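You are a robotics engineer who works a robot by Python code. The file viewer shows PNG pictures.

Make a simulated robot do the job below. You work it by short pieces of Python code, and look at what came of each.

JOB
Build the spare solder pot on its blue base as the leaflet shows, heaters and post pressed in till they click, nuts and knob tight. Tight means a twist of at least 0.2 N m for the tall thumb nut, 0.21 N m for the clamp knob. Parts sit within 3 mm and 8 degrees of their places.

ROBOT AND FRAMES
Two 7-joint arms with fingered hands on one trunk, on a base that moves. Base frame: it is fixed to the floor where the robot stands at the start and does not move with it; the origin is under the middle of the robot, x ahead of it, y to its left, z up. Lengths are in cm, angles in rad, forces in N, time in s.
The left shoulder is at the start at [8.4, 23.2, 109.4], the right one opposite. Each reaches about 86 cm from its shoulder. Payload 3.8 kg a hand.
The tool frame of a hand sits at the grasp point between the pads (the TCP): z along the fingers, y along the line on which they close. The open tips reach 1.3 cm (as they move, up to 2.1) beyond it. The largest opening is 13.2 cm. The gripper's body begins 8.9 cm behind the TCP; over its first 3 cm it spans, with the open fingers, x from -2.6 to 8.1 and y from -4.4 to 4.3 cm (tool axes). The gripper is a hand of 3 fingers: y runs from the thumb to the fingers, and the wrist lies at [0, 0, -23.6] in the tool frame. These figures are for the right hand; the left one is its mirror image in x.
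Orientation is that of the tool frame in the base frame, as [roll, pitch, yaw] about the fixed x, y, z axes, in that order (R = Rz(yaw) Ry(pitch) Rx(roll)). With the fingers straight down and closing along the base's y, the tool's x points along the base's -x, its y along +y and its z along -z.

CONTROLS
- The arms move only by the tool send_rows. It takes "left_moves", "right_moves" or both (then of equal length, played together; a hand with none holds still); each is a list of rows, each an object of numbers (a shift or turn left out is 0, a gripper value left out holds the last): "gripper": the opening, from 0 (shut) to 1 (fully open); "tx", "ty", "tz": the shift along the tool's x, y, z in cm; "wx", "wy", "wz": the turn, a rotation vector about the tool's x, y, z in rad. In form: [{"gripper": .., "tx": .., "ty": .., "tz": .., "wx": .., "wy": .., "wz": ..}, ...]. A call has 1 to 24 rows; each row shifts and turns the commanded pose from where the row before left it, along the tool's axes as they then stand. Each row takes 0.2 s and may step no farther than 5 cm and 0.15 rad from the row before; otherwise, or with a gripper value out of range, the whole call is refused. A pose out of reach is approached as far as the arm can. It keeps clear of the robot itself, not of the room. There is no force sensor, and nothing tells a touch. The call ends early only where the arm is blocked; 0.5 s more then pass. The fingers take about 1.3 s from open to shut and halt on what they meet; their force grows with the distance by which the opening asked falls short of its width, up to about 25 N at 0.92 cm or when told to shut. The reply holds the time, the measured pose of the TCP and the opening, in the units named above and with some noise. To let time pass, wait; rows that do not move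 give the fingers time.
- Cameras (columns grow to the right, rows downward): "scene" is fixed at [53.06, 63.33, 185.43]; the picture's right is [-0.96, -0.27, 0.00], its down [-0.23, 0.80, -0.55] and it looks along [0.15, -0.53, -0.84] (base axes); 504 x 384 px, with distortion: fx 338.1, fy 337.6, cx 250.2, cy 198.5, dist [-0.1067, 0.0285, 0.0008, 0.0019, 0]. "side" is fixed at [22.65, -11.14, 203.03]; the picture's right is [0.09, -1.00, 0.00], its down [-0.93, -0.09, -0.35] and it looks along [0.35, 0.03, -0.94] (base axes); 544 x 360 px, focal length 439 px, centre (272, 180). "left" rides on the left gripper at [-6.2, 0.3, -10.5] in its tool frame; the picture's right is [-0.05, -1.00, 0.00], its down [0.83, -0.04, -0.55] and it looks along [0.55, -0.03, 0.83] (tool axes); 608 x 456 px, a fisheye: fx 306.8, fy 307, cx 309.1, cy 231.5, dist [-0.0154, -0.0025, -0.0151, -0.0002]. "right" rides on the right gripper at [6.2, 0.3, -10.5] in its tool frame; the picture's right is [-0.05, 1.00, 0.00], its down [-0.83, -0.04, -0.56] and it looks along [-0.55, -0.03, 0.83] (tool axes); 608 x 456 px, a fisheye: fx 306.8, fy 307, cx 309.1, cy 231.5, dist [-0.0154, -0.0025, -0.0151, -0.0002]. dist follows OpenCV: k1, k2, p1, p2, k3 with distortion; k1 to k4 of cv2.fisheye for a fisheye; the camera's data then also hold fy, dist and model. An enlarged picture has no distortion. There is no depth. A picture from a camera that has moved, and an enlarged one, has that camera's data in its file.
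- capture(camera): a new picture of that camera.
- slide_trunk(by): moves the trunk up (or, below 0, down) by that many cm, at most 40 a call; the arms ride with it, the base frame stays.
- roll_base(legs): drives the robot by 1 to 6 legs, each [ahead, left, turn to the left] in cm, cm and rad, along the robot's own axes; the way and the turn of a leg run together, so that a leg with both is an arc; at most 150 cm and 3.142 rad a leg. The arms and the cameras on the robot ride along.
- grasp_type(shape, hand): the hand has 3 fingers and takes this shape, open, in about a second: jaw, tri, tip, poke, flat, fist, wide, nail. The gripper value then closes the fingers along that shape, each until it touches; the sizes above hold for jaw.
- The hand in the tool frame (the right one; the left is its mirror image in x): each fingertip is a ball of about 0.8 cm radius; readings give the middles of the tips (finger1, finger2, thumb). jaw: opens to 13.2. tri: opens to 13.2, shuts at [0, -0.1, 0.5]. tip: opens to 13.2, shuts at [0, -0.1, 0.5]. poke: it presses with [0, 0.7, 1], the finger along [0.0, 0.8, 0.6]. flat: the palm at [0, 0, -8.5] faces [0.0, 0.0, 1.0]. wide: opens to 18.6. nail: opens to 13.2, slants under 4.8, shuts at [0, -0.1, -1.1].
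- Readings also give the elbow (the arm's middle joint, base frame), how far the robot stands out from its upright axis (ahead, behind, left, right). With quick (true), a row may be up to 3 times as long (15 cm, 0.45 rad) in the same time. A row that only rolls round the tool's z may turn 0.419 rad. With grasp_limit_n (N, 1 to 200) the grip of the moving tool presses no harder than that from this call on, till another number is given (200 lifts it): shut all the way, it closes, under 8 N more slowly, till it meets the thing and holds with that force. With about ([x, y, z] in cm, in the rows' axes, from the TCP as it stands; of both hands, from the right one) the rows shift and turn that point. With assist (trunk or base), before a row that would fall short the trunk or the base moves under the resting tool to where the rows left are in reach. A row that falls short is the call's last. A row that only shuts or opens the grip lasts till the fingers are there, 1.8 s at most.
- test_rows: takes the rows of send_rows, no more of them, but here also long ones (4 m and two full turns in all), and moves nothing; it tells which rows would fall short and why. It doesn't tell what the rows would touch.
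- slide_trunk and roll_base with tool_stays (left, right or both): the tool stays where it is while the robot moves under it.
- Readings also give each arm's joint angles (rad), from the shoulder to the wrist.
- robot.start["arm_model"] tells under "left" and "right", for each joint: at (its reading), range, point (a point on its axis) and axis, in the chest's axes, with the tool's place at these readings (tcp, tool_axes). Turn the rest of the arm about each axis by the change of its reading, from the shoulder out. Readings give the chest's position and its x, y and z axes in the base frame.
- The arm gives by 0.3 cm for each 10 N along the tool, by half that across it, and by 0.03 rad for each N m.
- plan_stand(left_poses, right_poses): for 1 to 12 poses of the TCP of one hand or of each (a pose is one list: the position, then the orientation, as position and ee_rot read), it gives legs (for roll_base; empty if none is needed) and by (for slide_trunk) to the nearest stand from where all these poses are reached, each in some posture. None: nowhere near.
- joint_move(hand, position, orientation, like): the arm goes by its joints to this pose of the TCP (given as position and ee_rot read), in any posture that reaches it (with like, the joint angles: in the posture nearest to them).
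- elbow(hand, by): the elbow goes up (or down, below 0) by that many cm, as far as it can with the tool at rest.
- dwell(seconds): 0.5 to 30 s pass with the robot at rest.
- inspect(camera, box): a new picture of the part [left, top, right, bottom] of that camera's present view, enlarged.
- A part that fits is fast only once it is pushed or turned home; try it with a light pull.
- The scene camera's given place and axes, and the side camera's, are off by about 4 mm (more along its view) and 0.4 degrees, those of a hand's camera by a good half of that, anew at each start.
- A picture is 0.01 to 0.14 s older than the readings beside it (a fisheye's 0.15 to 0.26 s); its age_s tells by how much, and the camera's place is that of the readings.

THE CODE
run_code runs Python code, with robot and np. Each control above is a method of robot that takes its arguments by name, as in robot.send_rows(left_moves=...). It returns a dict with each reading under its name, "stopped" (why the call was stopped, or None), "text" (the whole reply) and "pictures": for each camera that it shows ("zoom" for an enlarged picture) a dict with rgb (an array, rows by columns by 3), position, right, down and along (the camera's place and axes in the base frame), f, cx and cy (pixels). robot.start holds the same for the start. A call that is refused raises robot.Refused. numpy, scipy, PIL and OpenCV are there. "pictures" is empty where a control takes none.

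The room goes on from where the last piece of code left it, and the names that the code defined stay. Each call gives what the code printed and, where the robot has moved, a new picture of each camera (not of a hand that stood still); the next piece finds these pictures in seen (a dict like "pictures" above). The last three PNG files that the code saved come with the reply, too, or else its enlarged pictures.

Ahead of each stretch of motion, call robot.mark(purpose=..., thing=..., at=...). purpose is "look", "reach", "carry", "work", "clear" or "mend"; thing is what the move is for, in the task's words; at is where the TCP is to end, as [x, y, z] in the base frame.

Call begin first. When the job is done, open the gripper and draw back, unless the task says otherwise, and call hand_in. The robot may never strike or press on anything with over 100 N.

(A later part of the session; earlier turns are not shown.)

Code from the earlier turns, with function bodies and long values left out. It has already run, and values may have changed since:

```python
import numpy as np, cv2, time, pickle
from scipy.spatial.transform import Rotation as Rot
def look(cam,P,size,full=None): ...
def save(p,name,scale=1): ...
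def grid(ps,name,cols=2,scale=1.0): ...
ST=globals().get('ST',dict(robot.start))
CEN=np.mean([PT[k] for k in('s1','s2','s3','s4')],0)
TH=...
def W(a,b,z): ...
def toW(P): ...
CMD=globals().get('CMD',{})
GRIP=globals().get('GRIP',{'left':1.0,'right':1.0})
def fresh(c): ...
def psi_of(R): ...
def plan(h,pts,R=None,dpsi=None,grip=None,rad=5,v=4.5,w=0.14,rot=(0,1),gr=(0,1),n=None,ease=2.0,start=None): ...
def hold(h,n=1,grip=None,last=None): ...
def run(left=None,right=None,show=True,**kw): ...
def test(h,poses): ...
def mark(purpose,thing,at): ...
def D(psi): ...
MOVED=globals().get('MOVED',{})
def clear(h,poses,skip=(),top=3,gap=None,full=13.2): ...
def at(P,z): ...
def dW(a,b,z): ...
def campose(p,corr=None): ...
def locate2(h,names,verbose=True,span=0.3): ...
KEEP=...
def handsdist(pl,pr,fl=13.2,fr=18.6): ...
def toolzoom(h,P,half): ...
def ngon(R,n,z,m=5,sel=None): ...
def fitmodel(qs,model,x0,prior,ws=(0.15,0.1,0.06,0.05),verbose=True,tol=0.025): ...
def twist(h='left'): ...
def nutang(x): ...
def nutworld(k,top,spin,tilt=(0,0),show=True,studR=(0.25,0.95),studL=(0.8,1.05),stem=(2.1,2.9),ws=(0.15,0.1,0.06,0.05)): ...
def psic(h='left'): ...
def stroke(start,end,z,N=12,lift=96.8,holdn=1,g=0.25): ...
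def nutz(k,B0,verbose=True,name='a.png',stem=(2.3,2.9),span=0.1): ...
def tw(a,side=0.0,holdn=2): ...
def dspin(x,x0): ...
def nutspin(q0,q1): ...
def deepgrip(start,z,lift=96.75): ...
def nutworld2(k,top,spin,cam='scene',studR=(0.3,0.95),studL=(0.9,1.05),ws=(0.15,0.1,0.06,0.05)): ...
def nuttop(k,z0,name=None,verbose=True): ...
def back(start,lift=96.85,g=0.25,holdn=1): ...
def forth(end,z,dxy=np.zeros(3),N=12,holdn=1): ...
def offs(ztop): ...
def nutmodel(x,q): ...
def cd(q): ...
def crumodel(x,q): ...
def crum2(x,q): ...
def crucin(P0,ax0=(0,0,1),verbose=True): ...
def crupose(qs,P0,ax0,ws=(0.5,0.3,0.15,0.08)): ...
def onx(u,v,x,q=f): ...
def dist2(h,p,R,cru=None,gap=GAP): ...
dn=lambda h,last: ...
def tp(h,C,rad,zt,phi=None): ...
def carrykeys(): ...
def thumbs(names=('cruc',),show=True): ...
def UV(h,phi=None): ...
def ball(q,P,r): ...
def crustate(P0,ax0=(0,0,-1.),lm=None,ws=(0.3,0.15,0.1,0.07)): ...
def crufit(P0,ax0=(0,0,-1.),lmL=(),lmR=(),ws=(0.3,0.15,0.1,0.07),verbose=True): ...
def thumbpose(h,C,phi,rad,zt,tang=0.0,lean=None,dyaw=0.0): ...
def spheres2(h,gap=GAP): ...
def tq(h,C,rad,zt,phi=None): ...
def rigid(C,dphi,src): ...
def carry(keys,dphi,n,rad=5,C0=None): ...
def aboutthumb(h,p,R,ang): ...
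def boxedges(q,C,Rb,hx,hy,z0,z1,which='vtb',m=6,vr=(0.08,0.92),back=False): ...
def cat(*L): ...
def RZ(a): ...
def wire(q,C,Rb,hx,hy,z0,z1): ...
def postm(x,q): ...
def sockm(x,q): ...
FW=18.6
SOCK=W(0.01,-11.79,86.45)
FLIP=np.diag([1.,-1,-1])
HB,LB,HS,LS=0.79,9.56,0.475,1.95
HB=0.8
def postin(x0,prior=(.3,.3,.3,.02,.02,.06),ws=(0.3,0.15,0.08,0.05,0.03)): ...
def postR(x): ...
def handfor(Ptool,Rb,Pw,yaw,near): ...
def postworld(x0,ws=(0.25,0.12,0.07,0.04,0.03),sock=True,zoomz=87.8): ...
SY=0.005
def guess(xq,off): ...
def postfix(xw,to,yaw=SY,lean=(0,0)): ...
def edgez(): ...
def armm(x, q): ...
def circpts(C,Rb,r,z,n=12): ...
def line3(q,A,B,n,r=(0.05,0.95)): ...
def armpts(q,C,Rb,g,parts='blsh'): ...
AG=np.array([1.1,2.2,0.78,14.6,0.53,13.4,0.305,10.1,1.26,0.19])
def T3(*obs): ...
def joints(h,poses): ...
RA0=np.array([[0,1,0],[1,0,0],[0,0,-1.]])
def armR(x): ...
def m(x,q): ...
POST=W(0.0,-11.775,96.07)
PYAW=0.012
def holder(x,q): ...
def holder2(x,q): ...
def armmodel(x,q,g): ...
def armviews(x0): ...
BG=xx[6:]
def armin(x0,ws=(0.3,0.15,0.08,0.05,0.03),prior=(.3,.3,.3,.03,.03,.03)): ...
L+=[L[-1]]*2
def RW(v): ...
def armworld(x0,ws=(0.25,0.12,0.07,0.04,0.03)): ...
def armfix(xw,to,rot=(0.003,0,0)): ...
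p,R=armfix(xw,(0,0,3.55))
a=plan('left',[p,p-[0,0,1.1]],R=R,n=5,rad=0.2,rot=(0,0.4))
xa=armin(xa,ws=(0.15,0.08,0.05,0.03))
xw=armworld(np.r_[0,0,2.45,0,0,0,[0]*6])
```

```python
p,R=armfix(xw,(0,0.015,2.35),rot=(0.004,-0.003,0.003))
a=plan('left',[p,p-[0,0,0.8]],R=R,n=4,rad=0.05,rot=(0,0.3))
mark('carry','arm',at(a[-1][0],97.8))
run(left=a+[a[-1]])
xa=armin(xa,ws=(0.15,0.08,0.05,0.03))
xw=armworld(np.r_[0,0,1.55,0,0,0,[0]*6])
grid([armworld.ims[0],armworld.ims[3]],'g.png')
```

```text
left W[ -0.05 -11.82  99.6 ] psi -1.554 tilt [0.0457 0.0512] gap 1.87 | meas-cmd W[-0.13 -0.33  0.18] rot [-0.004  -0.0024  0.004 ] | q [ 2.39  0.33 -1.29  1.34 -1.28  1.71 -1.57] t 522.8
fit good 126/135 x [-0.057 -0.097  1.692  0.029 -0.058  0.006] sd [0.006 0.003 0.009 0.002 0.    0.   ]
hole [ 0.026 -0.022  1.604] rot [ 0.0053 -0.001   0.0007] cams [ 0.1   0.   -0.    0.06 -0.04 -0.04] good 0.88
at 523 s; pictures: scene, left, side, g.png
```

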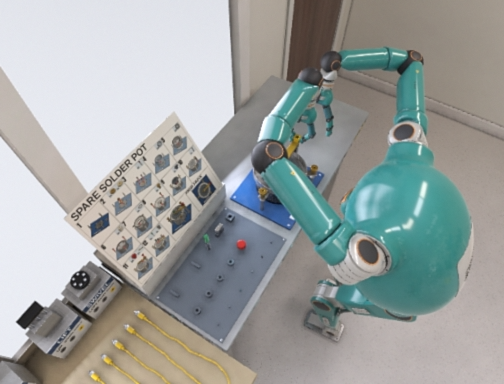

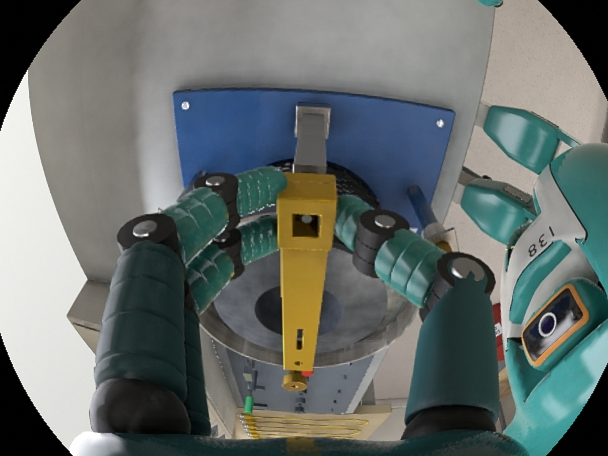

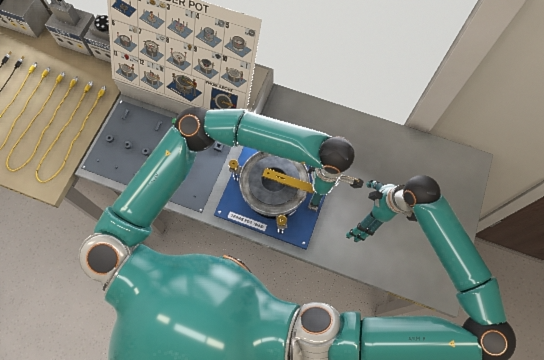

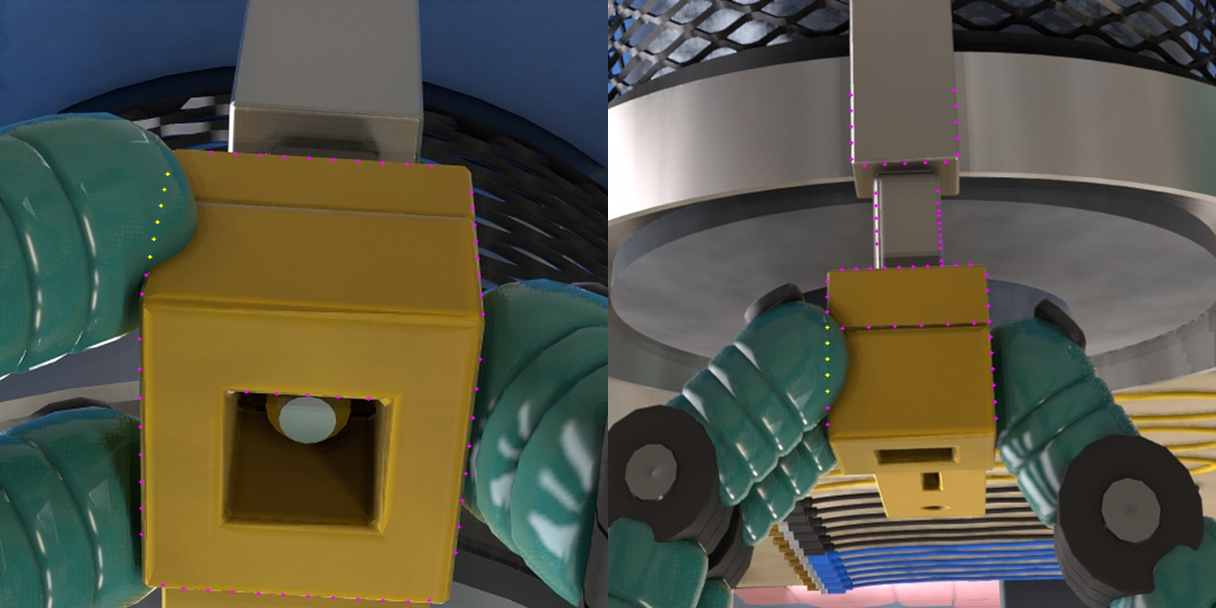

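```python
a=plan('left',[CMD['left'][0]+dW(-0.01,0.01,-1.75)],n=5)
mark('carry','arm',a[-1][0])
run(left=a+[a[-1]]*2)
xa=armin(xa,ws=(0.15,0.08,0.05,0.03))
xw=armworld(np.r_[0,0,0.0,0,0,0,[0]*6])
ims=[armworld.ims[0],armworld.ims[3]]
def knobpts(q,C,Rb,g,spin,low=True):
    """C: middle of the top; g: corner radius, top face's radius, chamfer depth, head's height"""
    R,Rt,zc,zh=g; o=Rb.T@(campose(q)[0]-C); Rs=Rot.from_euler('z',spin).as_matrix(); L=[]
    if 'face' not in q:
        q['face']=[i for i in range(10) if (Rs@[np.cos(i*np.pi/5),np.sin(i*np.pi/5),0])@o>R*0.951+0.5]; q['away']=[i for i in range(10) if (Rs@[np.cos(i*np.pi/5),np.sin(i*np.pi/5),0])@o<R*0.951-0.5 and (Rs@[np.cos(i*np.pi/5),np.sin(i*np.pi/5),1.0])@o>R+0.5]
    L.append(ngon(R,10,-zc,4,q['face']+q['away']))
    if low and q['face']: L.append(ngon(R,10,-zh,4,q['face']))
    L.append(ngon(Rt,10,0,3))
    X,N=cat(*[l for l in L if len(l[0])]); return C+X@Rs.T@Rb.T,N@Rs.T@Rb.T
KEEP['knobS']=look('side',W(-1.38,27.17,85.8),5)
best=None
for sp in np.arange(0,0.63,0.105):
    qs=[dict(KEEP[k],sh={'knob':0,'knob2':1,'knob3':2,'knob4':3}.get(k)) for k in('knobS','knobC','knob','knob2','knob3','knob4')]
    def m(x,q): return knobpts(q,W(*x[:3])-(0 if q['sh'] is None else dW(*x[8+3*q['sh']:11+3*q['sh']])),RZ(0),x[4:8],x[3])
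    x=fitmodel(qs,m,np.r_[-1.38,27.17,86.6,sp,1.55,1.3,0.22,1.1,[0]*12],[.1,.1,.15,.1,.05,.05,.05,.15]+[.1]*12,ws=(0.15,0.1,0.06,0.04),verbose=False)
    if best is None or fitmodel.good>best[0]: best=(fitmodel.good,x,list(fitmodel.imgs))
print(best[0],best[1].round(3)); xk=best[1]
grid(ims+best[2][:1]+best[2][3:],'g.png',cols=3)
```

```text
left W[ -0.03 -11.9   97.9 ] psi -1.554 tilt [0.0457 0.0512] gap 1.88 | meas-cmd W[-0.1  -0.42  0.23] rot [-0.004  -0.0024  0.004 ] | q [ 2.36  0.32 -1.31  1.37 -1.3   1.69 -1.56] t 524.3
fit good 127/135 x [-0.056 -0.098  1.673  0.032 -0.06   0.006] sd [0.006 0.003 0.009 0.002 0.    0.   ]
hole [ 0.026 -0.028 -0.045] rot [ 0.0027 -0.0008  0.0004] cams [ 0.01  0.02 -0.07  0.07 -0.14  0.02] good 0.86
0.7706611570247934 [-1.493 27.232 86.916  0.316  1.502  1.273  0.28   1.254 -0.002  0.016  0.043  0.011  0.04   0.035 -0.057  0.014 -0.101 -0.111 -0.092 -0.253]
at 524 s; pictures: scene, left, side, g.png
```

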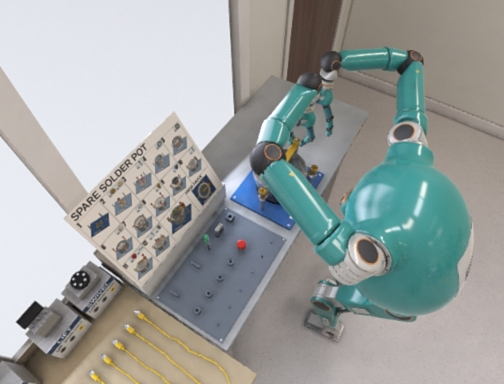

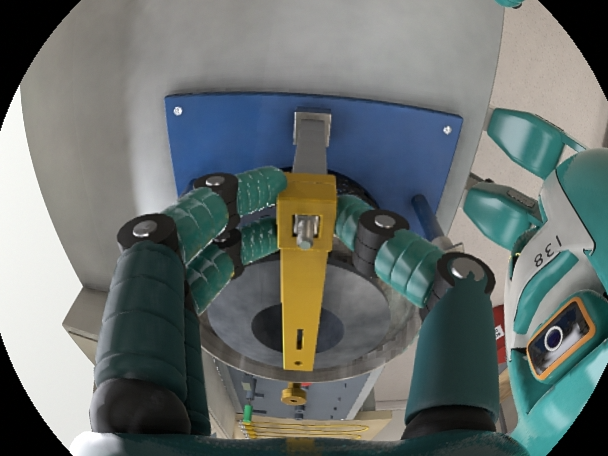

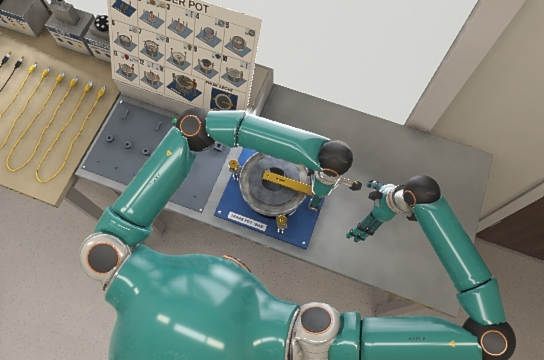

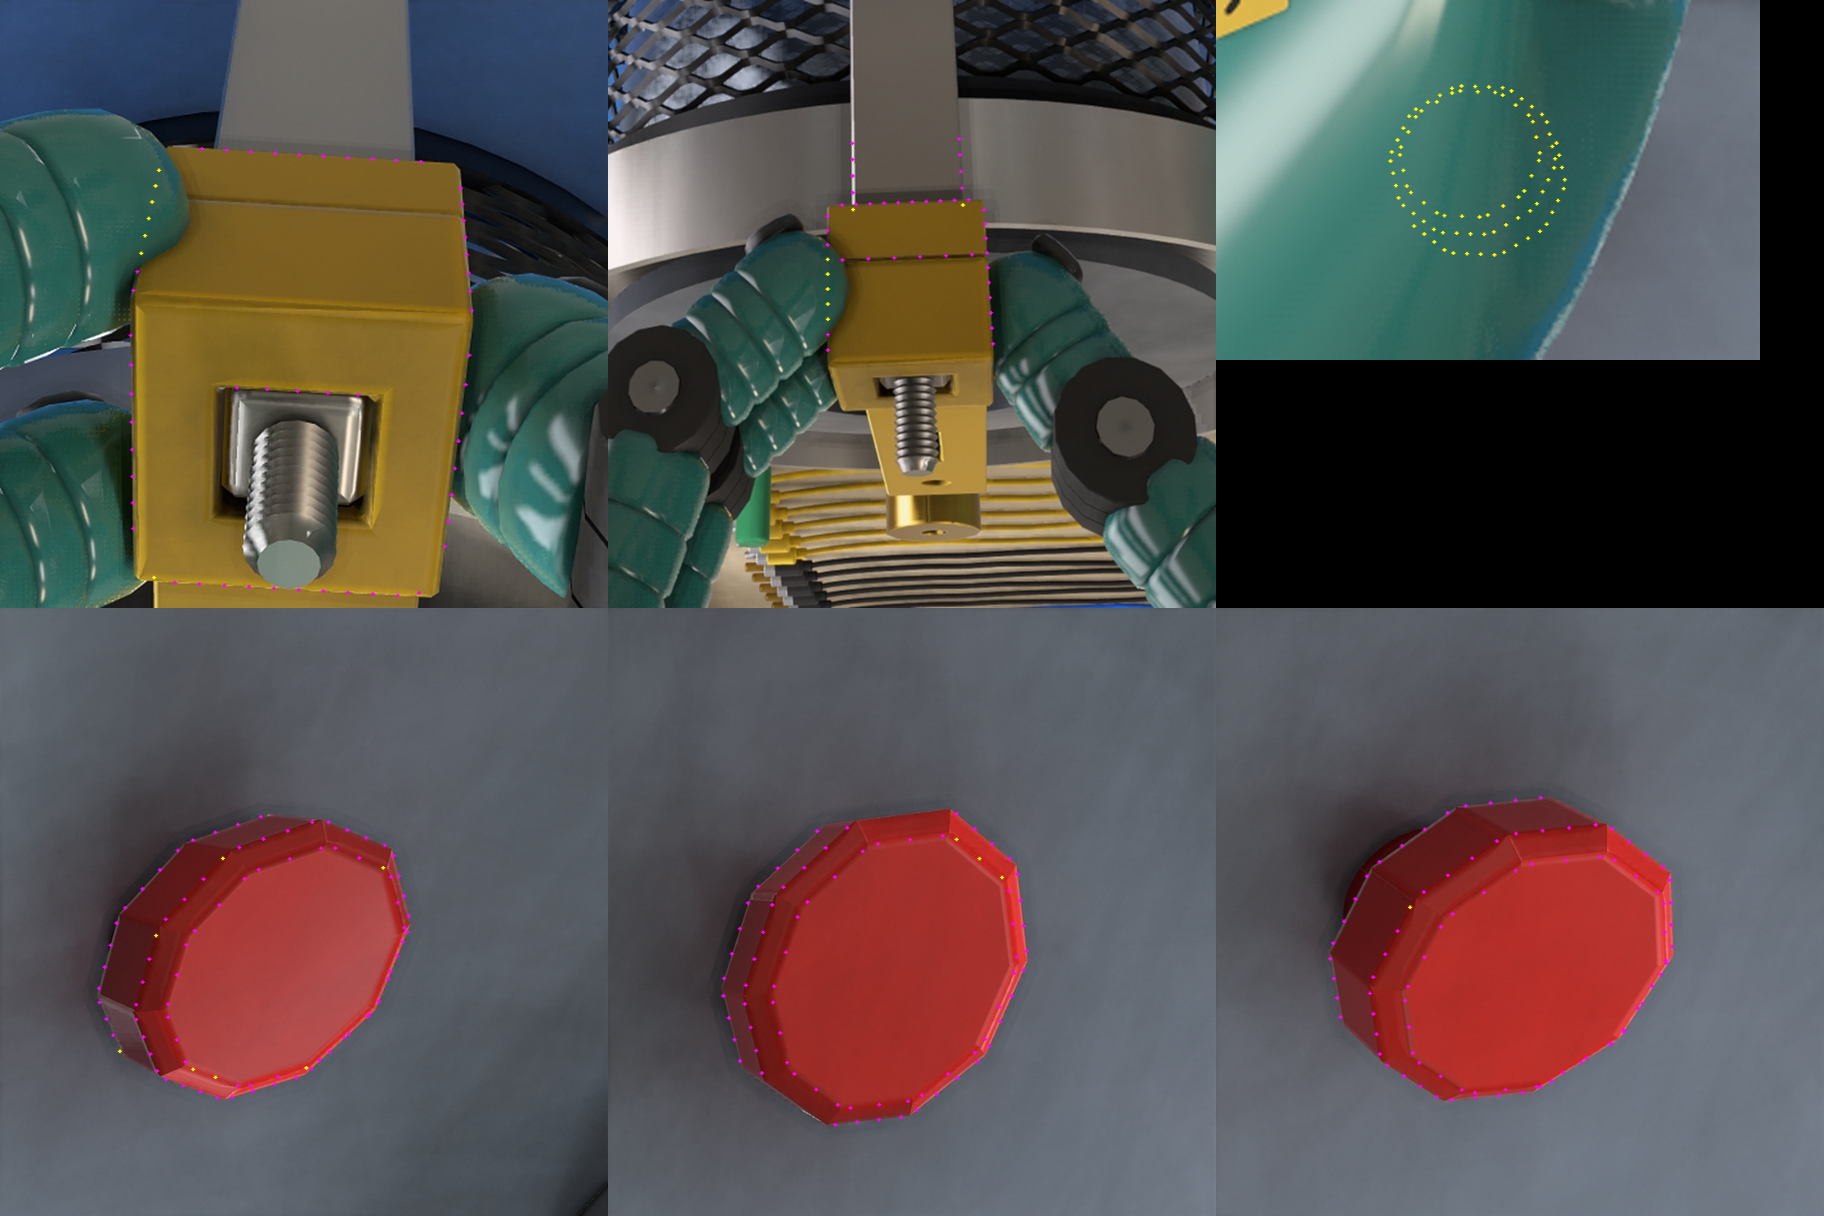

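```python
KG=np.array([1.502,1.273,0.28,1.254]); KNOB0=W(-1.49,27.23,86.9)
MOVED['armsq']=(0,-11.78,1.5,98.35); MOVED['knob']=(-1.49,27.23,1.5,86.9)
for i,b in enumerate(np.arange(-9,3,1.5)): MOVED['bar%d'%i]=(0,b,1.25,96.9)
OFFK=dW(-0.3,-0.3,-0.15)
Rg=D(0.63); Pg=at(KNOB0,87.35)-Rg@np.array([0,0.145,0])-OFFK
p0,R0=CMD['left']; p0=p0+[0,0,0.08]
A=[(p0,R0,2.2/FW),(p0,R0,3.8/FW),(p0,R0,3.8/FW)]
L=plan('left',[at(p0,102.6),W(-1.2,14,101.5),at(Pg,93.5),Pg],R=Rg,dpsi=0.63-(psi_of(R0)-TH),grip=4.6/FW,start=A[-1],rad=[1.8,8,3.5],rot=(0.1,0.88),gr=(0.15,0.5),n=21,ease=2.5); L+=[L[-1]]*2
print([tuple(toW(x[0]).round(1).tolist()) for x in L]); mx=max(Rot.from_matrix(a[1].T@b[1]).magnitude() for a,b in zip(L,L[1:])); print(mx)
print(clear('left',L[1:],full=FW,top=6),handsdist(L,hold('right',len(L)),FW,FW)); Q=joints('left',L); r=test('left',L)
```

```text
[(0.1, -11.5, 98.3), (0.1, -11.5, 99.9), (0.0, -10.7, 102.3), (-0.1, -8.0, 102.5), (-0.2, -5.3, 102.3), (-0.4, -2.6, 102.2), (-0.5, 0.1, 102.1), (-0.6, 2.8, 102.0), (-0.8, 5.5, 101.9), (-0.9, 8.2, 101.7), (-1.0, 10.8, 101.3), (-1.1, 13.5, 100.6), (-1.1, 16.0, 99.8), (-1.2, 18.5, 98.7), (-1.2, 20.9, 97.4), (-1.1, 23.2, 96.0), (-1.1, 25.5, 94.5), (-1.1, 27.0, 92.3), (-1.1, 27.4, 89.7), (-1.1, 27.4, 88.0), (-1.1, 27.4, 87.5), (-1.1, 27.4, 87.5), (-1.1, 27.4, 87.5)]
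0.15085153553385497
[('armsq', (0.73, 0)), ('knob', (0.8, 19)), ('post', (0.93, 0)), ('h4', (1.73, 21)), ('nutL', (2.06, 11)), ('bar0', (2.38, 0))] 3.7
left min [ 1.85  0.33 -1.3   1.34 -1.42  1.45 -1.59] max [ 2.42  1.57 -1.18  2.25 -1.16  1.77  0.17] end [ 1.85  1.56 -1.3   2.25 -1.42  1.45  0.17]
left 23 rows: every row is in reach
left fingertips at the last pose, as now bent (base frame): [[69.8, 20.7, 87.0], [67.6, 19.8, 87.0], [69.9, 17.2, 87.2]]
at 524 s; pictures: scene, side
```

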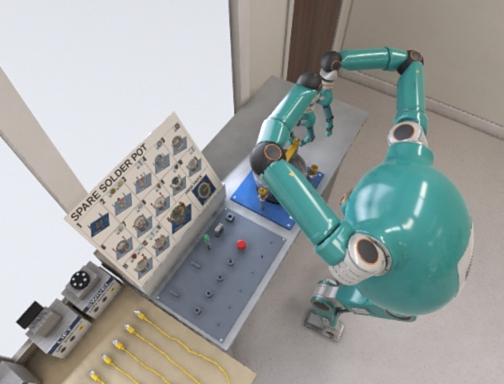

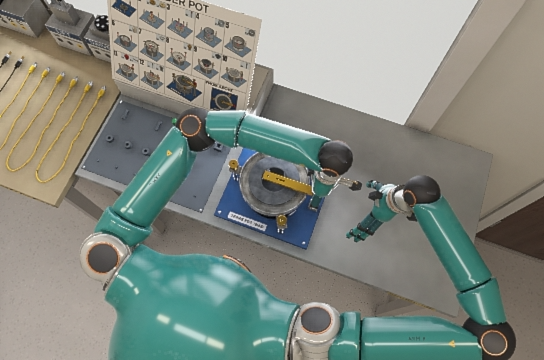

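```python
L=plan('left',[at(p0,102.6),W(-1.2,14,101.5),at(Pg,93.5),Pg],R=Rg,dpsi=0.63-(psi_of(R0)-TH),grip=4.6/FW,start=A[-1],rad=[1.8,8,3.5],rot=(0.1,0.9),gr=(0.15,0.5),n=21,ease=2.5); L+=[L[-1]]*2
GRIP['left']=1.88/FW
mark('clear','arm',A[-1][0])
run(left=A,show=False)
mark('reach','clamp knob',Pg)
run(left=L)
for c in('side','scene','right','left'): fresh(c)
def knobin(x0,prior=(.3,.3,.2,.03,.03,.1),ws=(0.25,0.12,0.08,0.05,0.03)):
    """knob in the left tool frame: middle of its top, lean about x and y, spin (a face looks along +y at 0)"""
    fresh('left'); q=toolzoom('left',np.array(x0[:3])+[0,0,0.5],60)
    def m(x,q): return knobpts(q,x[:3],knobR(x),KG,np.pi/2-x[5])
    x=fitmodel([q],m,x0,prior,ws=ws,verbose=False); knobin.im=fitmodel.imgs[0]; print('knob in hand',x.round(3),'good %.2f'%fitmodel.good,'tips',ST['left_fingertips']); return x
def knobR(x): return Rot.from_rotvec([x[3],x[4],0]).as_matrix()@FLIP
xk=knobin([0,0.145,0.45,0,0,0])
pt,Rt=locate2('left',['hh0','hh1'],span=0.4); print('knob in tool by the map',(Rt.T@(KNOB0-pt)).round(3))
grid([knobin.im,look('right',at(POST,97.5),7),look('side',W(0,-5,97),14),look('scene',W(0,-5,97),14)],'g.png')
```

```text
left W[-1.39 26.97 87.37] psi 0.629 tilt [-0.0027 -0.007 ] gap 4.47 | meas-cmd W[-0.28 -0.44 -0.13] rot [-0.007   0.0027 -0.0011] | q [ 2.13  1.57 -1.62  2.26 -1.39  1.34  0.17] t 530.4
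knob in hand [ 0.035  0.117  0.422 -0.004 -0.015 -0.007] good 1.00 tips [[-1.14, 3.0, 0.53], [1.2, 2.99, 0.53], [-0.07, -3.13, 0.39]]
locate left  hh0 40/40 hh1 40/40 shift [ 0.168  0.055  0.003  0.    -0.     0.   ] true-cmd [-0.286 -0.286 -0.192]
knob in tool by the map [0.017 0.143 0.408]
at 530 s; pictures: scene, left, side, g.png
```

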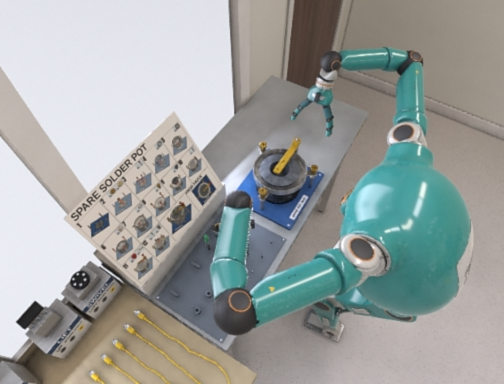

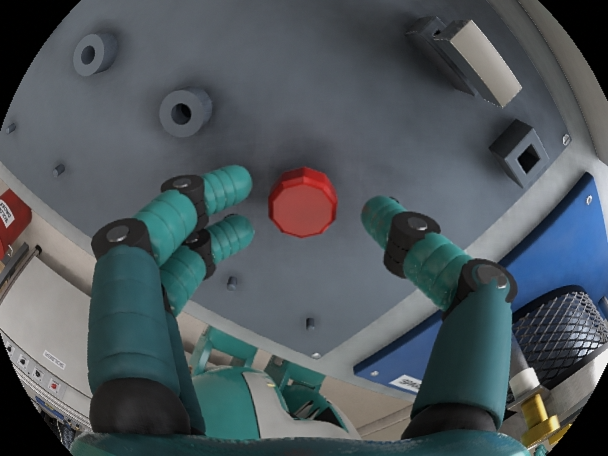

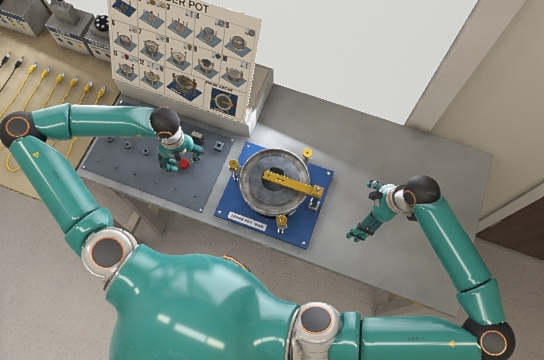

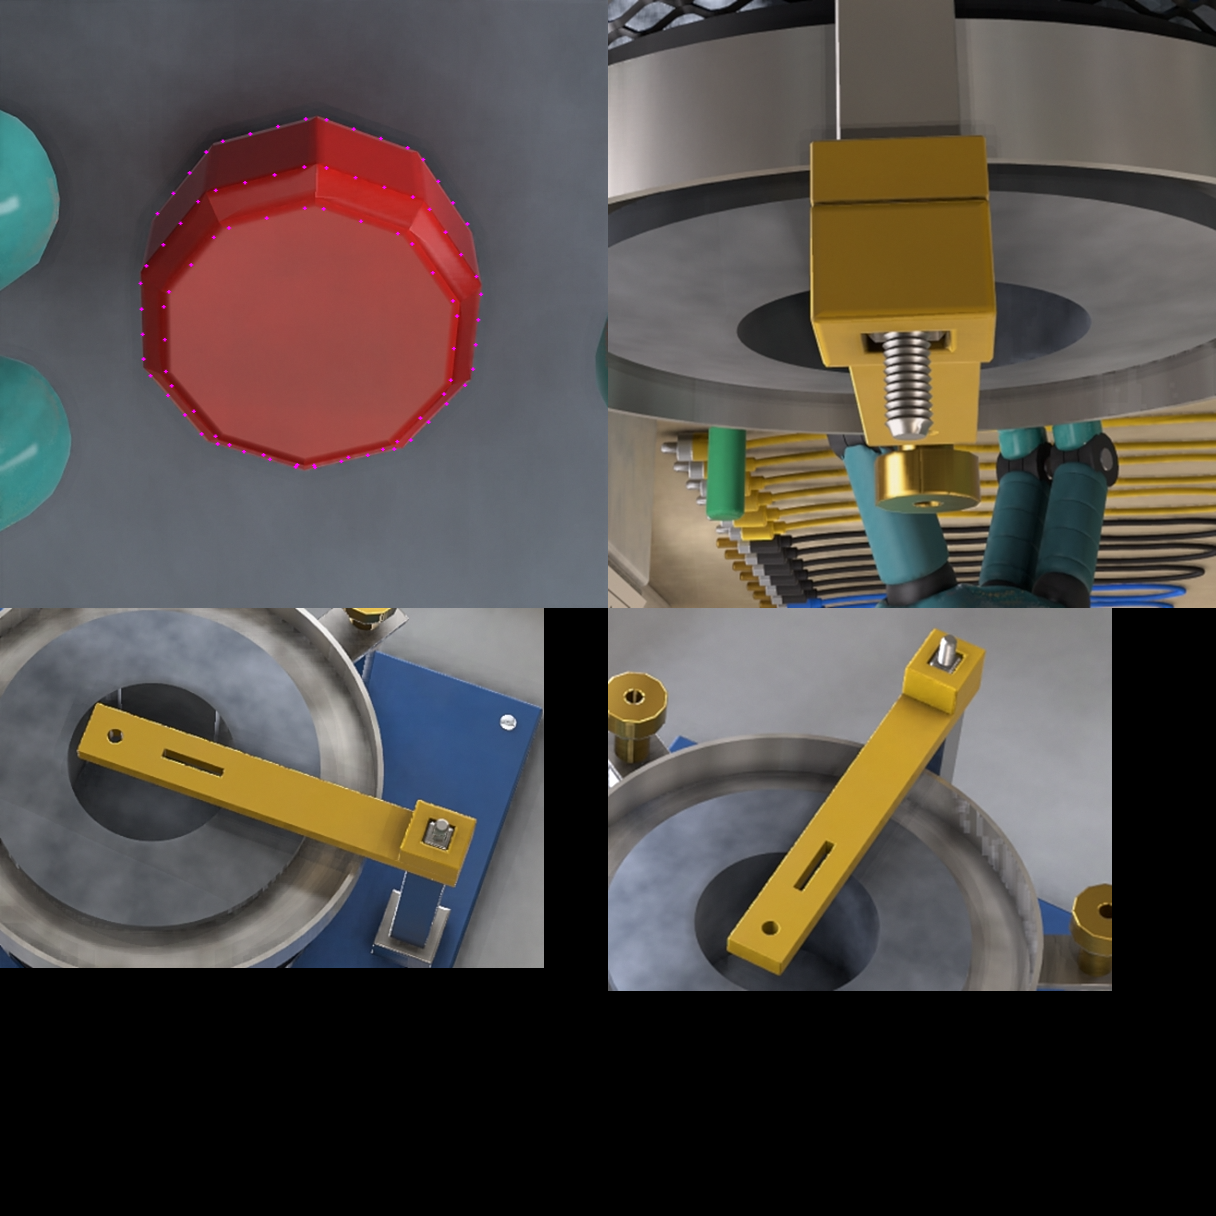

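```python
KEEP['skim6']=look('left',W(7.5,26.6,87),7)
def armseat(x0=(0,0,0,-0.03,0,0),top=True):
    for c in('right','side','scene'): fresh(c)
    qs=[dict(look('right',at(POST,97.3),7),k=0),dict(look('side',at(POST,97)+dW(0,3,0),7),k=1),dict(look('side',at(POST,96.5)+dW(0,11,0),7),k=2),dict(look('scene',at(POST,97.5)+dW(0,1.5,0),7),k=3),dict(look('scene',at(POST,96.5)+dW(0,11,0),7),k=4)]
    for q in qs: q['fixvis']={}
    def m(x,q):
        d=dW(*x[6:9]) if q['cam']=='right' else 0; C=POST+dW(*x[:3])-d; Rb=RW(x[3:6])@RZ(PYAW); P=lambda *v:C+Rb@np.array(v); k=q['k']; L=[]
        if k==0: L=[boxedges(q,POST-d,RZ(PYAW),HB-.008,HB-.008,-1.7,-0.3,'v',5),line3(q,P(-1,-1.12,0.01),P(1,-1.12,0.01),10),line3(q,P(-1,-1.13,0.8),P(1,-1.13,0.8),6)]+[line3(q,P(s*1.11,-1.08,0.05),P(s*1.11,-1.08,2.1),10) for s in(1,-1)]
        else: L=[armpts(q,C,Rb,np.r_[AG[0],x[9],AG[2:]],'lsh' if k in(2,4) else 'bl' if top else 'l')]
        if top and k in(0,1,3): L.append(circpts(W(*x[10:13])-d,np.eye(3),0.19,0,10))
        return cat(*L)
    x=fitmodel(qs,m,np.r_[x0,0.07,0,-0.03,2.27,0,-11.77,99.45],[.05,.05,.05,.03,.02,.02,.12,.12,.12,.05,.05,.05,.1],ws=(0.3,0.15,0.08,0.05),verbose=False,tol=0.035); armseat.ims=list(fitmodel.imgs)
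    print('arm',x[:3].round(3),'rot',x[3:6].round(4),'cam',x[6:9].round(2),'block h %.2f'%x[9],'stud top',x[10:].round(3),'good %.2f'%fitmodel.good); return x
xs=armseat()
grid(armseat.ims,'a.png',cols=3)
p,R=CMD['left']; p1=p+R@np.array([0.03,-0.015,0.73])
a=plan('left',[p1],grip=3.4/FW,n=3)
mark('reach','clamp knob',p1)
run(left=a+[a[-1]]+hold('left',2,grip=0,last=a[-1]),grasp_limit_n=15)
xk=knobin([0,0.145,-0.32,0,0,0]); save(knobin.im,'g.png')
```

```text
arm [ 0.028 -0.035  0.006] rot [-0.0205 -0.0069 -0.0117] cam [-0.02  0.06  0.02] block h 2.26 stud top [ -0.016 -11.743  99.467] good 0.81
left W[-1.31 26.96 86.76] psi 0.638 tilt [ 0.0001 -0.0059] gap 2.17 | meas-cmd W[-0.19 -0.42 -0.01] rot [-0.0059 -0.0001  0.0079] | q [ 2.11  1.56 -1.63  2.26 -1.41  1.32  0.18] t 532.5
knob in hand [ 0.061  0.179 -0.371  0.01  -0.005  0.029] good 0.94 tips [[-1.26, 1.97, 0.54], [1.19, 1.91, 0.48], [0.0, -1.94, 0.44]]
at 533 s; pictures: scene, left, side, a.png, g.png
```

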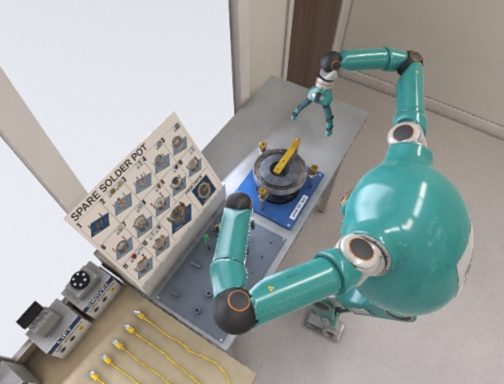

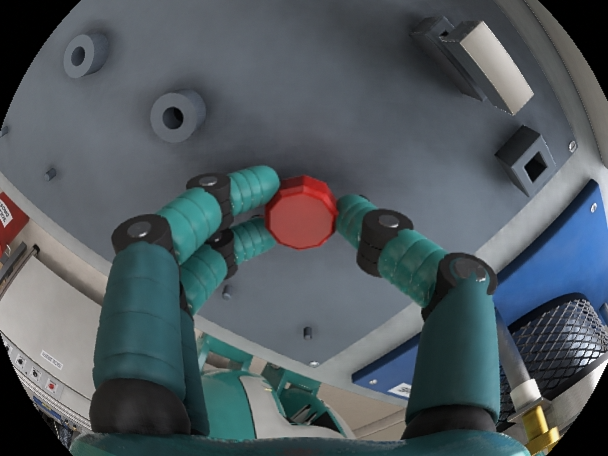

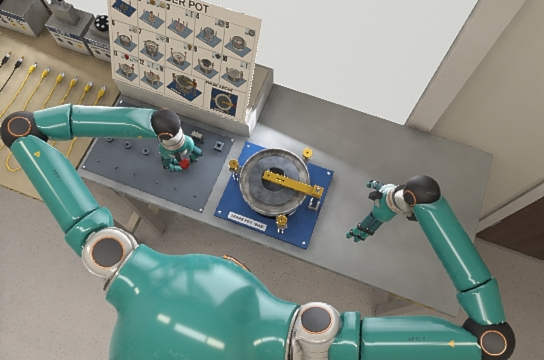

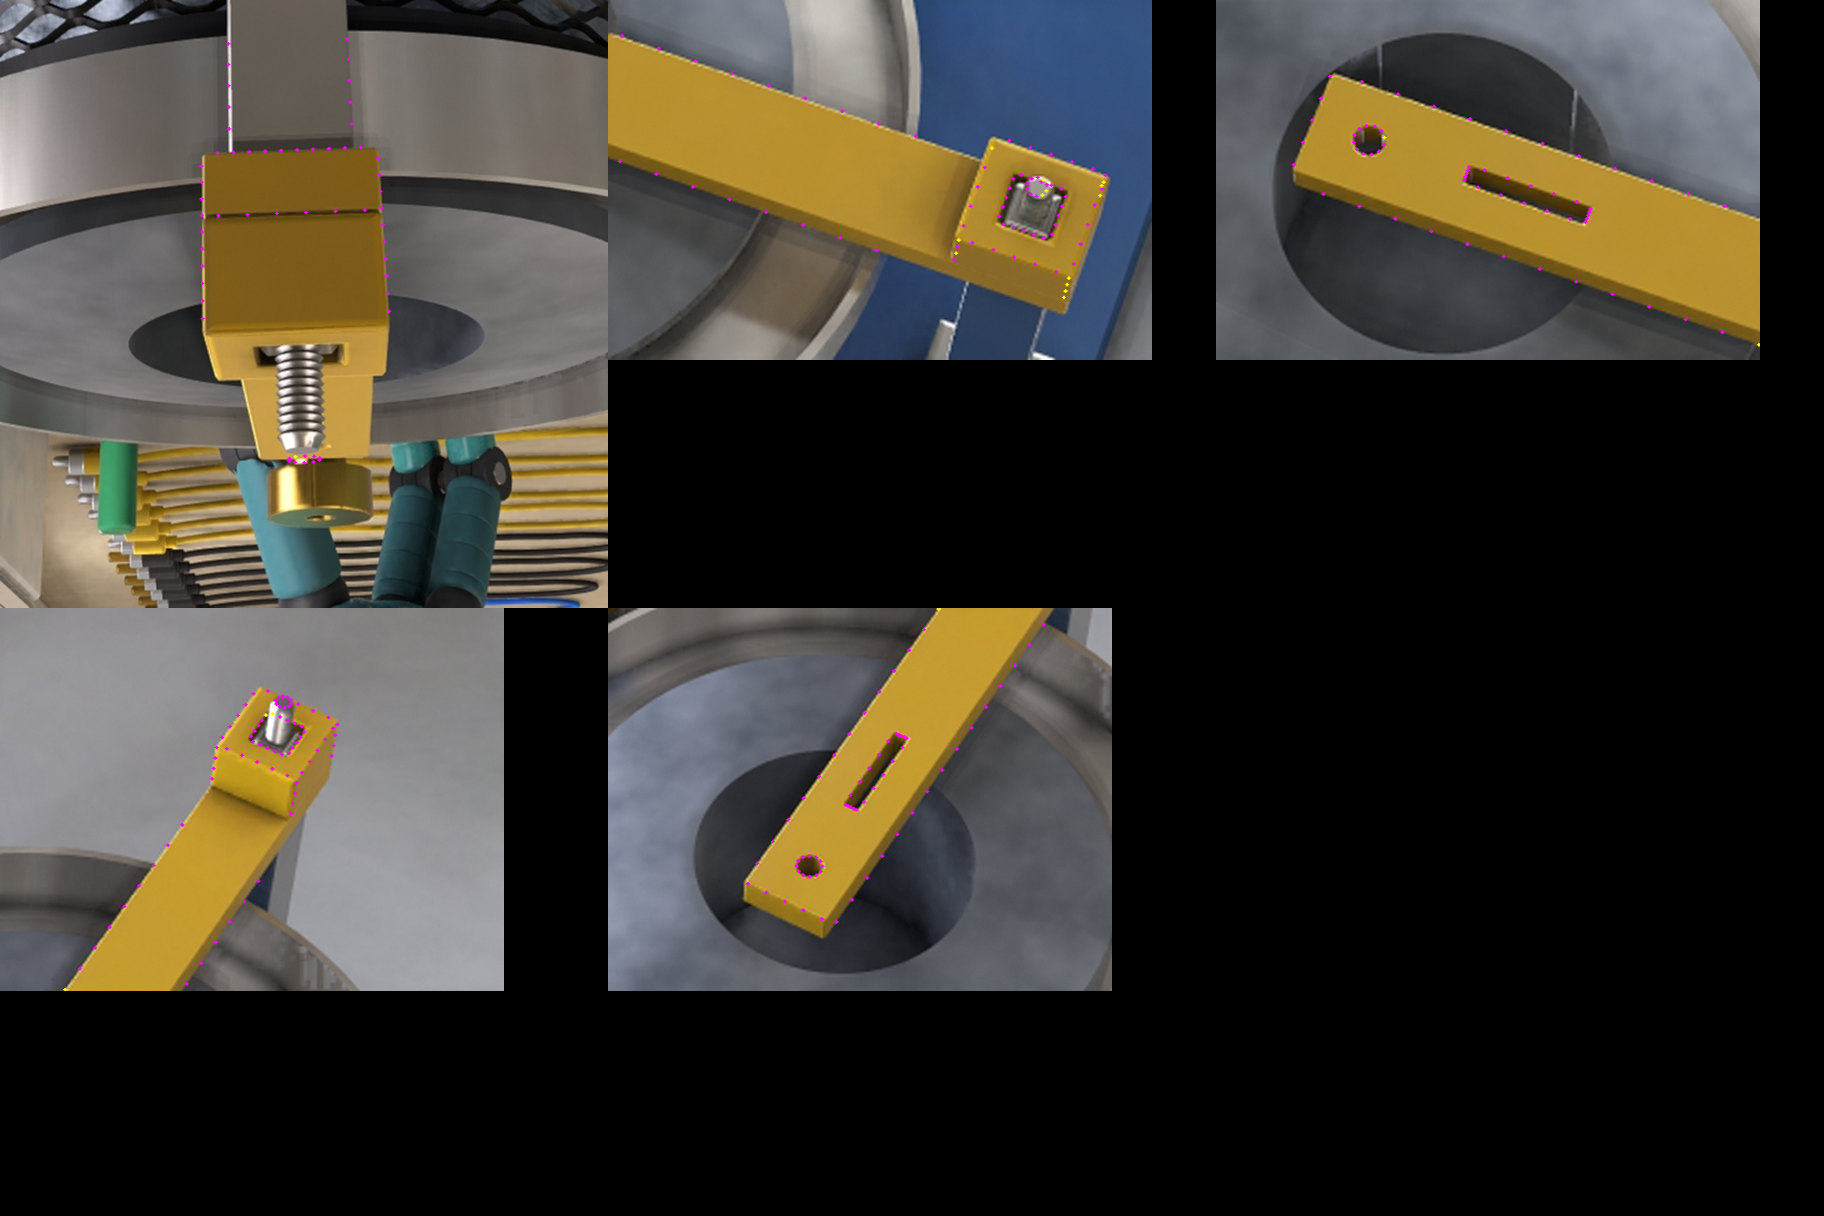

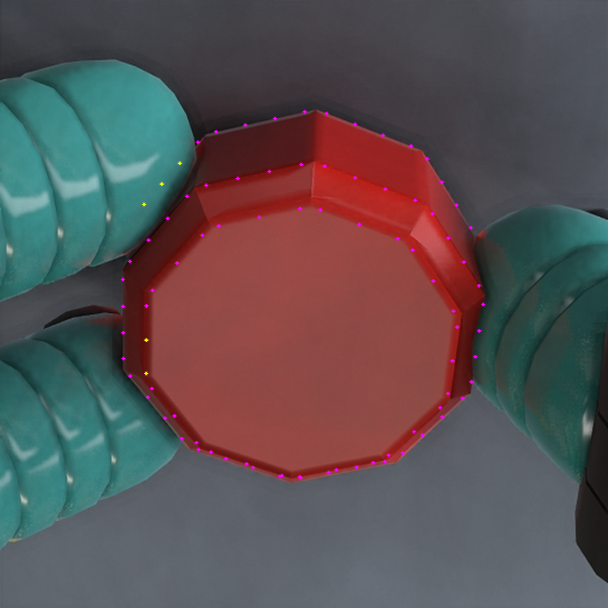

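```python
STUDK=W(-0.005,-11.76,99.42); KH=2.6
OFFS=dW(-0.12,-0.33,-0.05)
PS0=2.85
R=D(PS0); p=at(STUDK,99.42+KH+0.55)-R@xk[:3]-OFFS
p0,R0=CMD['left']
L=plan('left',[at(p0,92.5),W(-1,16,103.5),at(p,104.5),p],R=R,dpsi=PS0-(psi_of(R0)-TH),rad=[3,7,2.0],rot=(0.06,0.93),n=21,ease=2.5); L+=[L[-1]]*2
print([tuple(toW(x[0]).round(1).tolist()) for x in L]); mx=max(Rot.from_matrix(a[1].T@b[1]).magnitude() for a,b in zip(L,L[1:])); print(mx)
print(clear('left',L[1:],skip=('knob',),gap=2.3,top=5),handsdist(L,hold('right',len(L)),FW,FW)); Q=joints('left',L); r=test('left',L)
if mx<0.15 and 'every row' in r['text']:
    mark('carry','clamp knob',p); run(left=L)
    xk=knobin(xk)
    for c in('side','scene','right'): fresh(c)
    grid([knobin.im,look('right',at(POST,99.7),6),look('left',at(POST,97.5),7),look('scene',at(POST,99.5),7)],'g.png')
```

```text
[(-1.1, 27.4, 87.3), (-1.1, 27.4, 88.9), (-1.1, 27.1, 91.5), (-1.1, 25.9, 93.9), (-1.1, 24.0, 95.7), (-1.1, 22.1, 97.6), (-1.0, 20.2, 99.4), (-1.0, 18.1, 101.0), (-0.9, 15.7, 102.3), (-0.9, 13.2, 103.1), (-0.8, 10.6, 103.6), (-0.7, 8.0, 103.8), (-0.6, 5.3, 103.9), (-0.5, 2.7, 104.0), (-0.3, 0.0, 104.1), (-0.2, -2.6, 104.2), (-0.1, -5.3, 104.3), (-0.0, -7.9, 104.4), (0.1, -10.5, 104.1), (0.1, -11.2, 102.8), (0.1, -11.2, 102.2), (0.1, -11.2, 102.2), (0.1, -11.2, 102.2)]
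0.1371894697812393
[('post', (1.7, 21)), ('armsq', (2.59, 19)), ('h4', (3.34, 0)), ('bar0', (4.03, 21)), ('bar1', (4.07, 19))] 9.0
left min [ 2.12  0.42 -1.62  1.34 -1.4   1.35  0.15] max [ 2.56  1.58 -1.41  2.25 -1.04  1.61  2.75] end [ 2.54  0.42 -1.44  1.35 -1.06  1.58  2.75]
left 23 rows: every row is in reach
left fingertips at the last pose, as now bent (base frame): [[58.4, -19.8, 101.8], [60.4, -21.1, 101.8], [61.4, -17.2, 101.9]]
left W[ -0.04 -11.64 102.38] psi 2.855 tilt [-0.0038 -0.0042] gap 2.17 | meas-cmd W[-0.14 -0.4   0.13] rot [-0.0042  0.0038  0.0049] | q [ 2.7   0.41 -1.7   1.34 -0.83  1.42  2.64] t 537.2
knob in hand [ 0.058  0.17  -0.4    0.012 -0.025  0.037] good 0.86 tips [[-1.26, 1.97, 0.54], [1.19, 1.91, 0.48], [0.0, -1.94, 0.44]]
at 537 s; pictures: scene, left, side, g.png
```

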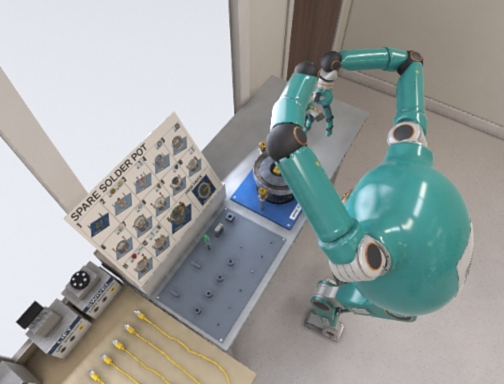

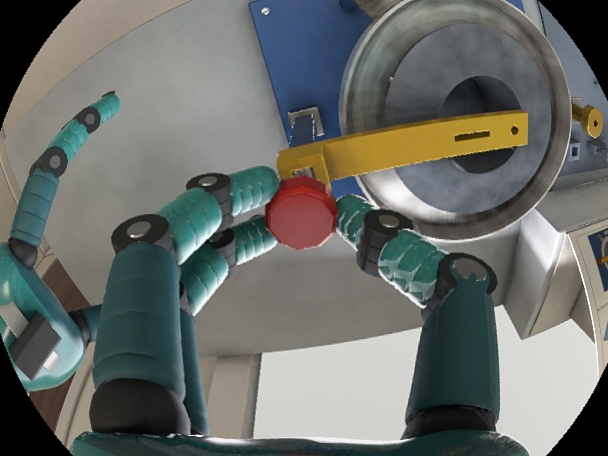

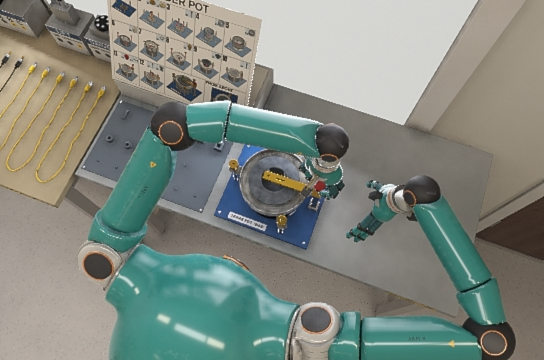

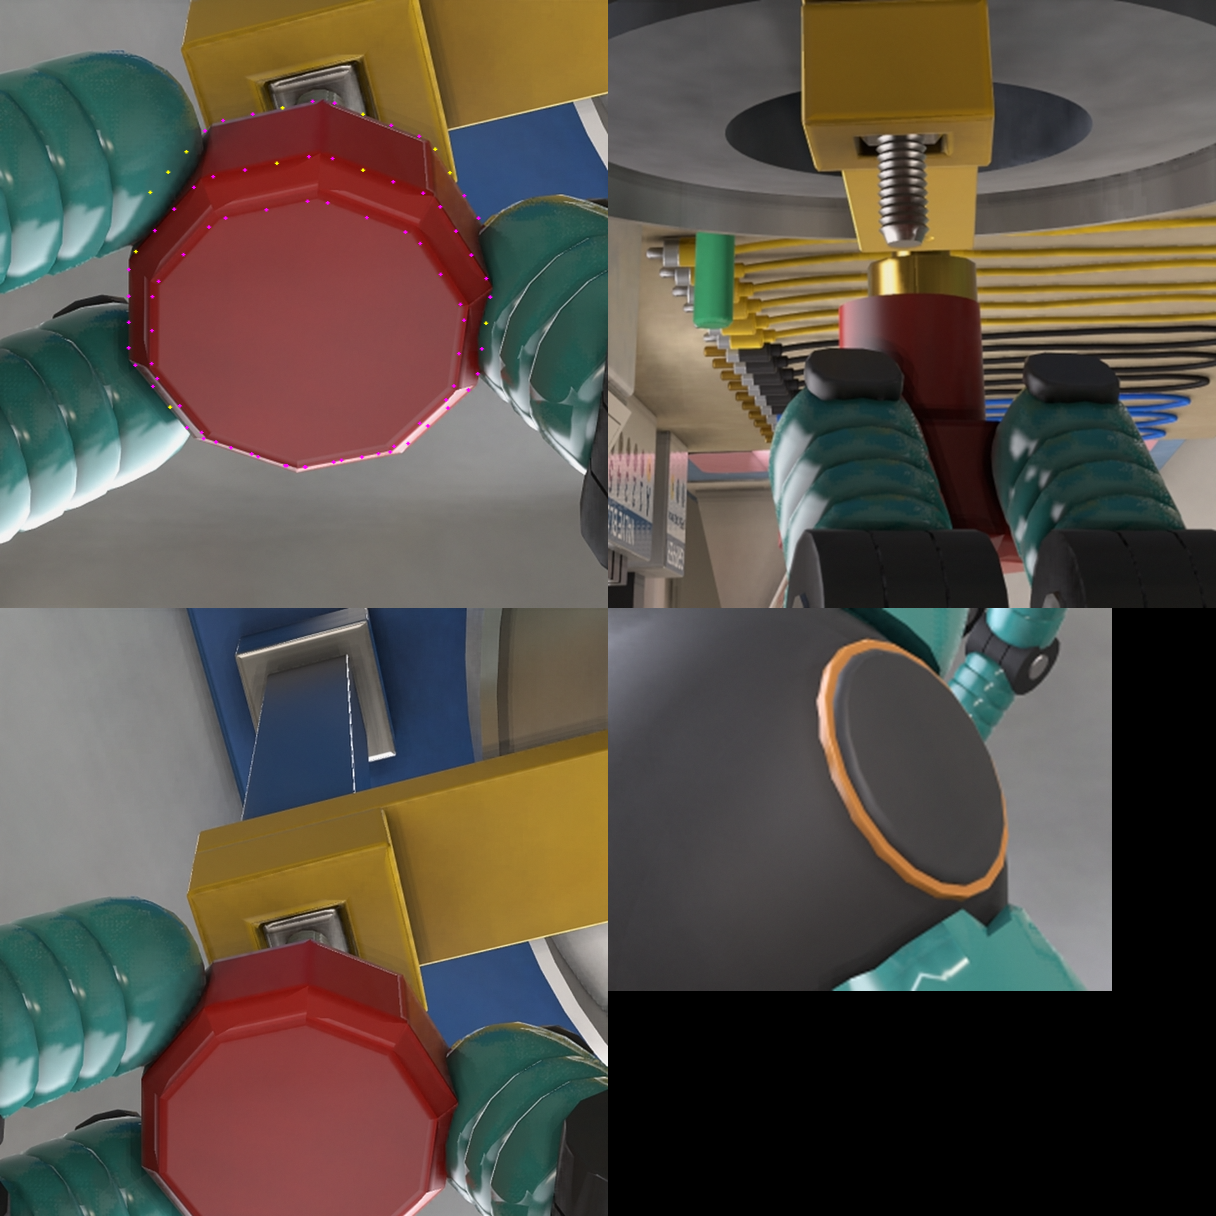

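```python
XARM=xs[:6].copy(); RS=0.8
def cylsil(q,C,ax,r,z0,z1,n=6):
    o=campose(q)[0]; v=o-C; v=v-(v@ax)*ax; d=np.linalg.norm(v); v/=d; w=np.cross(ax,v); al=np.arccos(r/d); X=[];N=[]
    for s in(1,-1):
        u=np.cos(al)*v+s*np.sin(al)*w
        for z in np.linspace(z0,z1,n): X.append(C+ax*z+r*u); N.append(u)
    return np.array(X),np.array(N)
def arcnear(q,C,ax,r,half=1.2,n=9,far=False):
    o=campose(q)[0]; v=o-C; v=v-(v@ax)*ax; v/=np.linalg.norm(v); v=-v if far else v; w=np.cross(ax,v); t=np.linspace(-half,half,n)
    X=C+r*(np.cos(t)[:,None]*v+np.sin(t)[:,None]*w); T=-np.sin(t)[:,None]*v+np.cos(t)[:,None]*w; N=np.cross(T,X-o); return X,N/np.linalg.norm(N,axis=1,keepdims=True)
UP=np.array([0,0,1.])
def knobworld(z0,ws=(0.2,0.1,0.06,0.04,0.03),side=True):
    for c in('left','right','side'): fresh(c)
    p,R=CMD['left']; e=toW(CEN+R@knobR(xk)@[np.cos(np.pi/2-xk[5]),np.sin(np.pi/2-xk[5]),0])-toW(CEN); sp0=np.arctan2(e[1],e[0])
    C0=STUDK+[0,0,z0]
    qs=[dict(look('left',C0+[0,0,1.8],4),k=0),dict(look('left',at(POST,93),7),k=1),dict(look('right',at(POST,99.2),6),k=2)]+([dict(look('side',C0+[0,0,1],5),k=3)] if side else [])
    for q in qs: q['fixvis']={}
    def m(x,q):
        d={'left':dW(*x[6:9]),'right':dW(*x[9:12])}.get(q['cam'],0); Rb=RW([x[3],x[4],0])@RZ(0); B=STUDK+dW(*x[:3])-d; ax=Rb[:,2]; k=q['k']
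        Ca=POST+dW(*XARM[:3])-d; Ra=RW(XARM[3:6])@RZ(PYAW); P=lambda *v:Ca+Ra@np.array(v)
        if k in(0,3): return knobpts(q,B+ax*x[13],Rb,KG,x[5])
        if k==1: return cat(boxedges(q,POST-d,RZ(PYAW),HB-.008,HB-.008,-LB,-3.5,'vb',8),boxedges(q,at(SOCK,0)-d,RZ(SY),1.28,1.28,84.88,SOCK[2]-0.02,'vtb',3),boxedges(q,Ca,Ra,1.115,1.13,0.02,2.24,'vb',5),line3(q,P(-1.1,1.5,0.02),P(-1.1,4,0.02),5),line3(q,P(1.1,1.8,0.76),P(1.1,3.5,0.76),5))
        L=[cylsil(q,B,ax,x[12],0.08,0.55),arcnear(q,B,ax,x[12]),line3(q,P(-1,-1.13,0.8),P(1,-1.13,0.8),8)]+[line3(q,P(s*1.11,-1.08,0.4),P(s*1.11,-1.08,2.1),10) for s in(1,-1)]
        if z0>-0.6: L.append(cylsil(q,STUDK-d,UP,0.275,-0.95,min(-0.25,z0-0.15),6))
        return cat(*L)
    x=fitmodel(qs,m,np.r_[0,0,z0,0,0,sp0,[0]*6,RS,KH],[.2,.2,.2,.02,.02,.05]+[.15]*6+[.03,.05],ws=ws,verbose=False,tol=0.03); knobworld.ims=list(fitmodel.imgs)
    print('stem end',x[:3].round(3),'rot',x[3:5].round(3),'cams',x[6:12].round(2),'stem r %.3f height %.3f good %.2f'%(x[12],x[13],fitmodel.good)); return x
xw=knobworld(0.6)
grid(knobworld.ims,'g.png')
```

```text
stem end [-0.017 -0.014  0.647] rot [ 0.026 -0.014] cams [-0.03 -0.03  0.03 -0.01  0.08  0.02] stem r 0.796 height 2.531 good 0.89
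at 537 s; pictures: g.png
```

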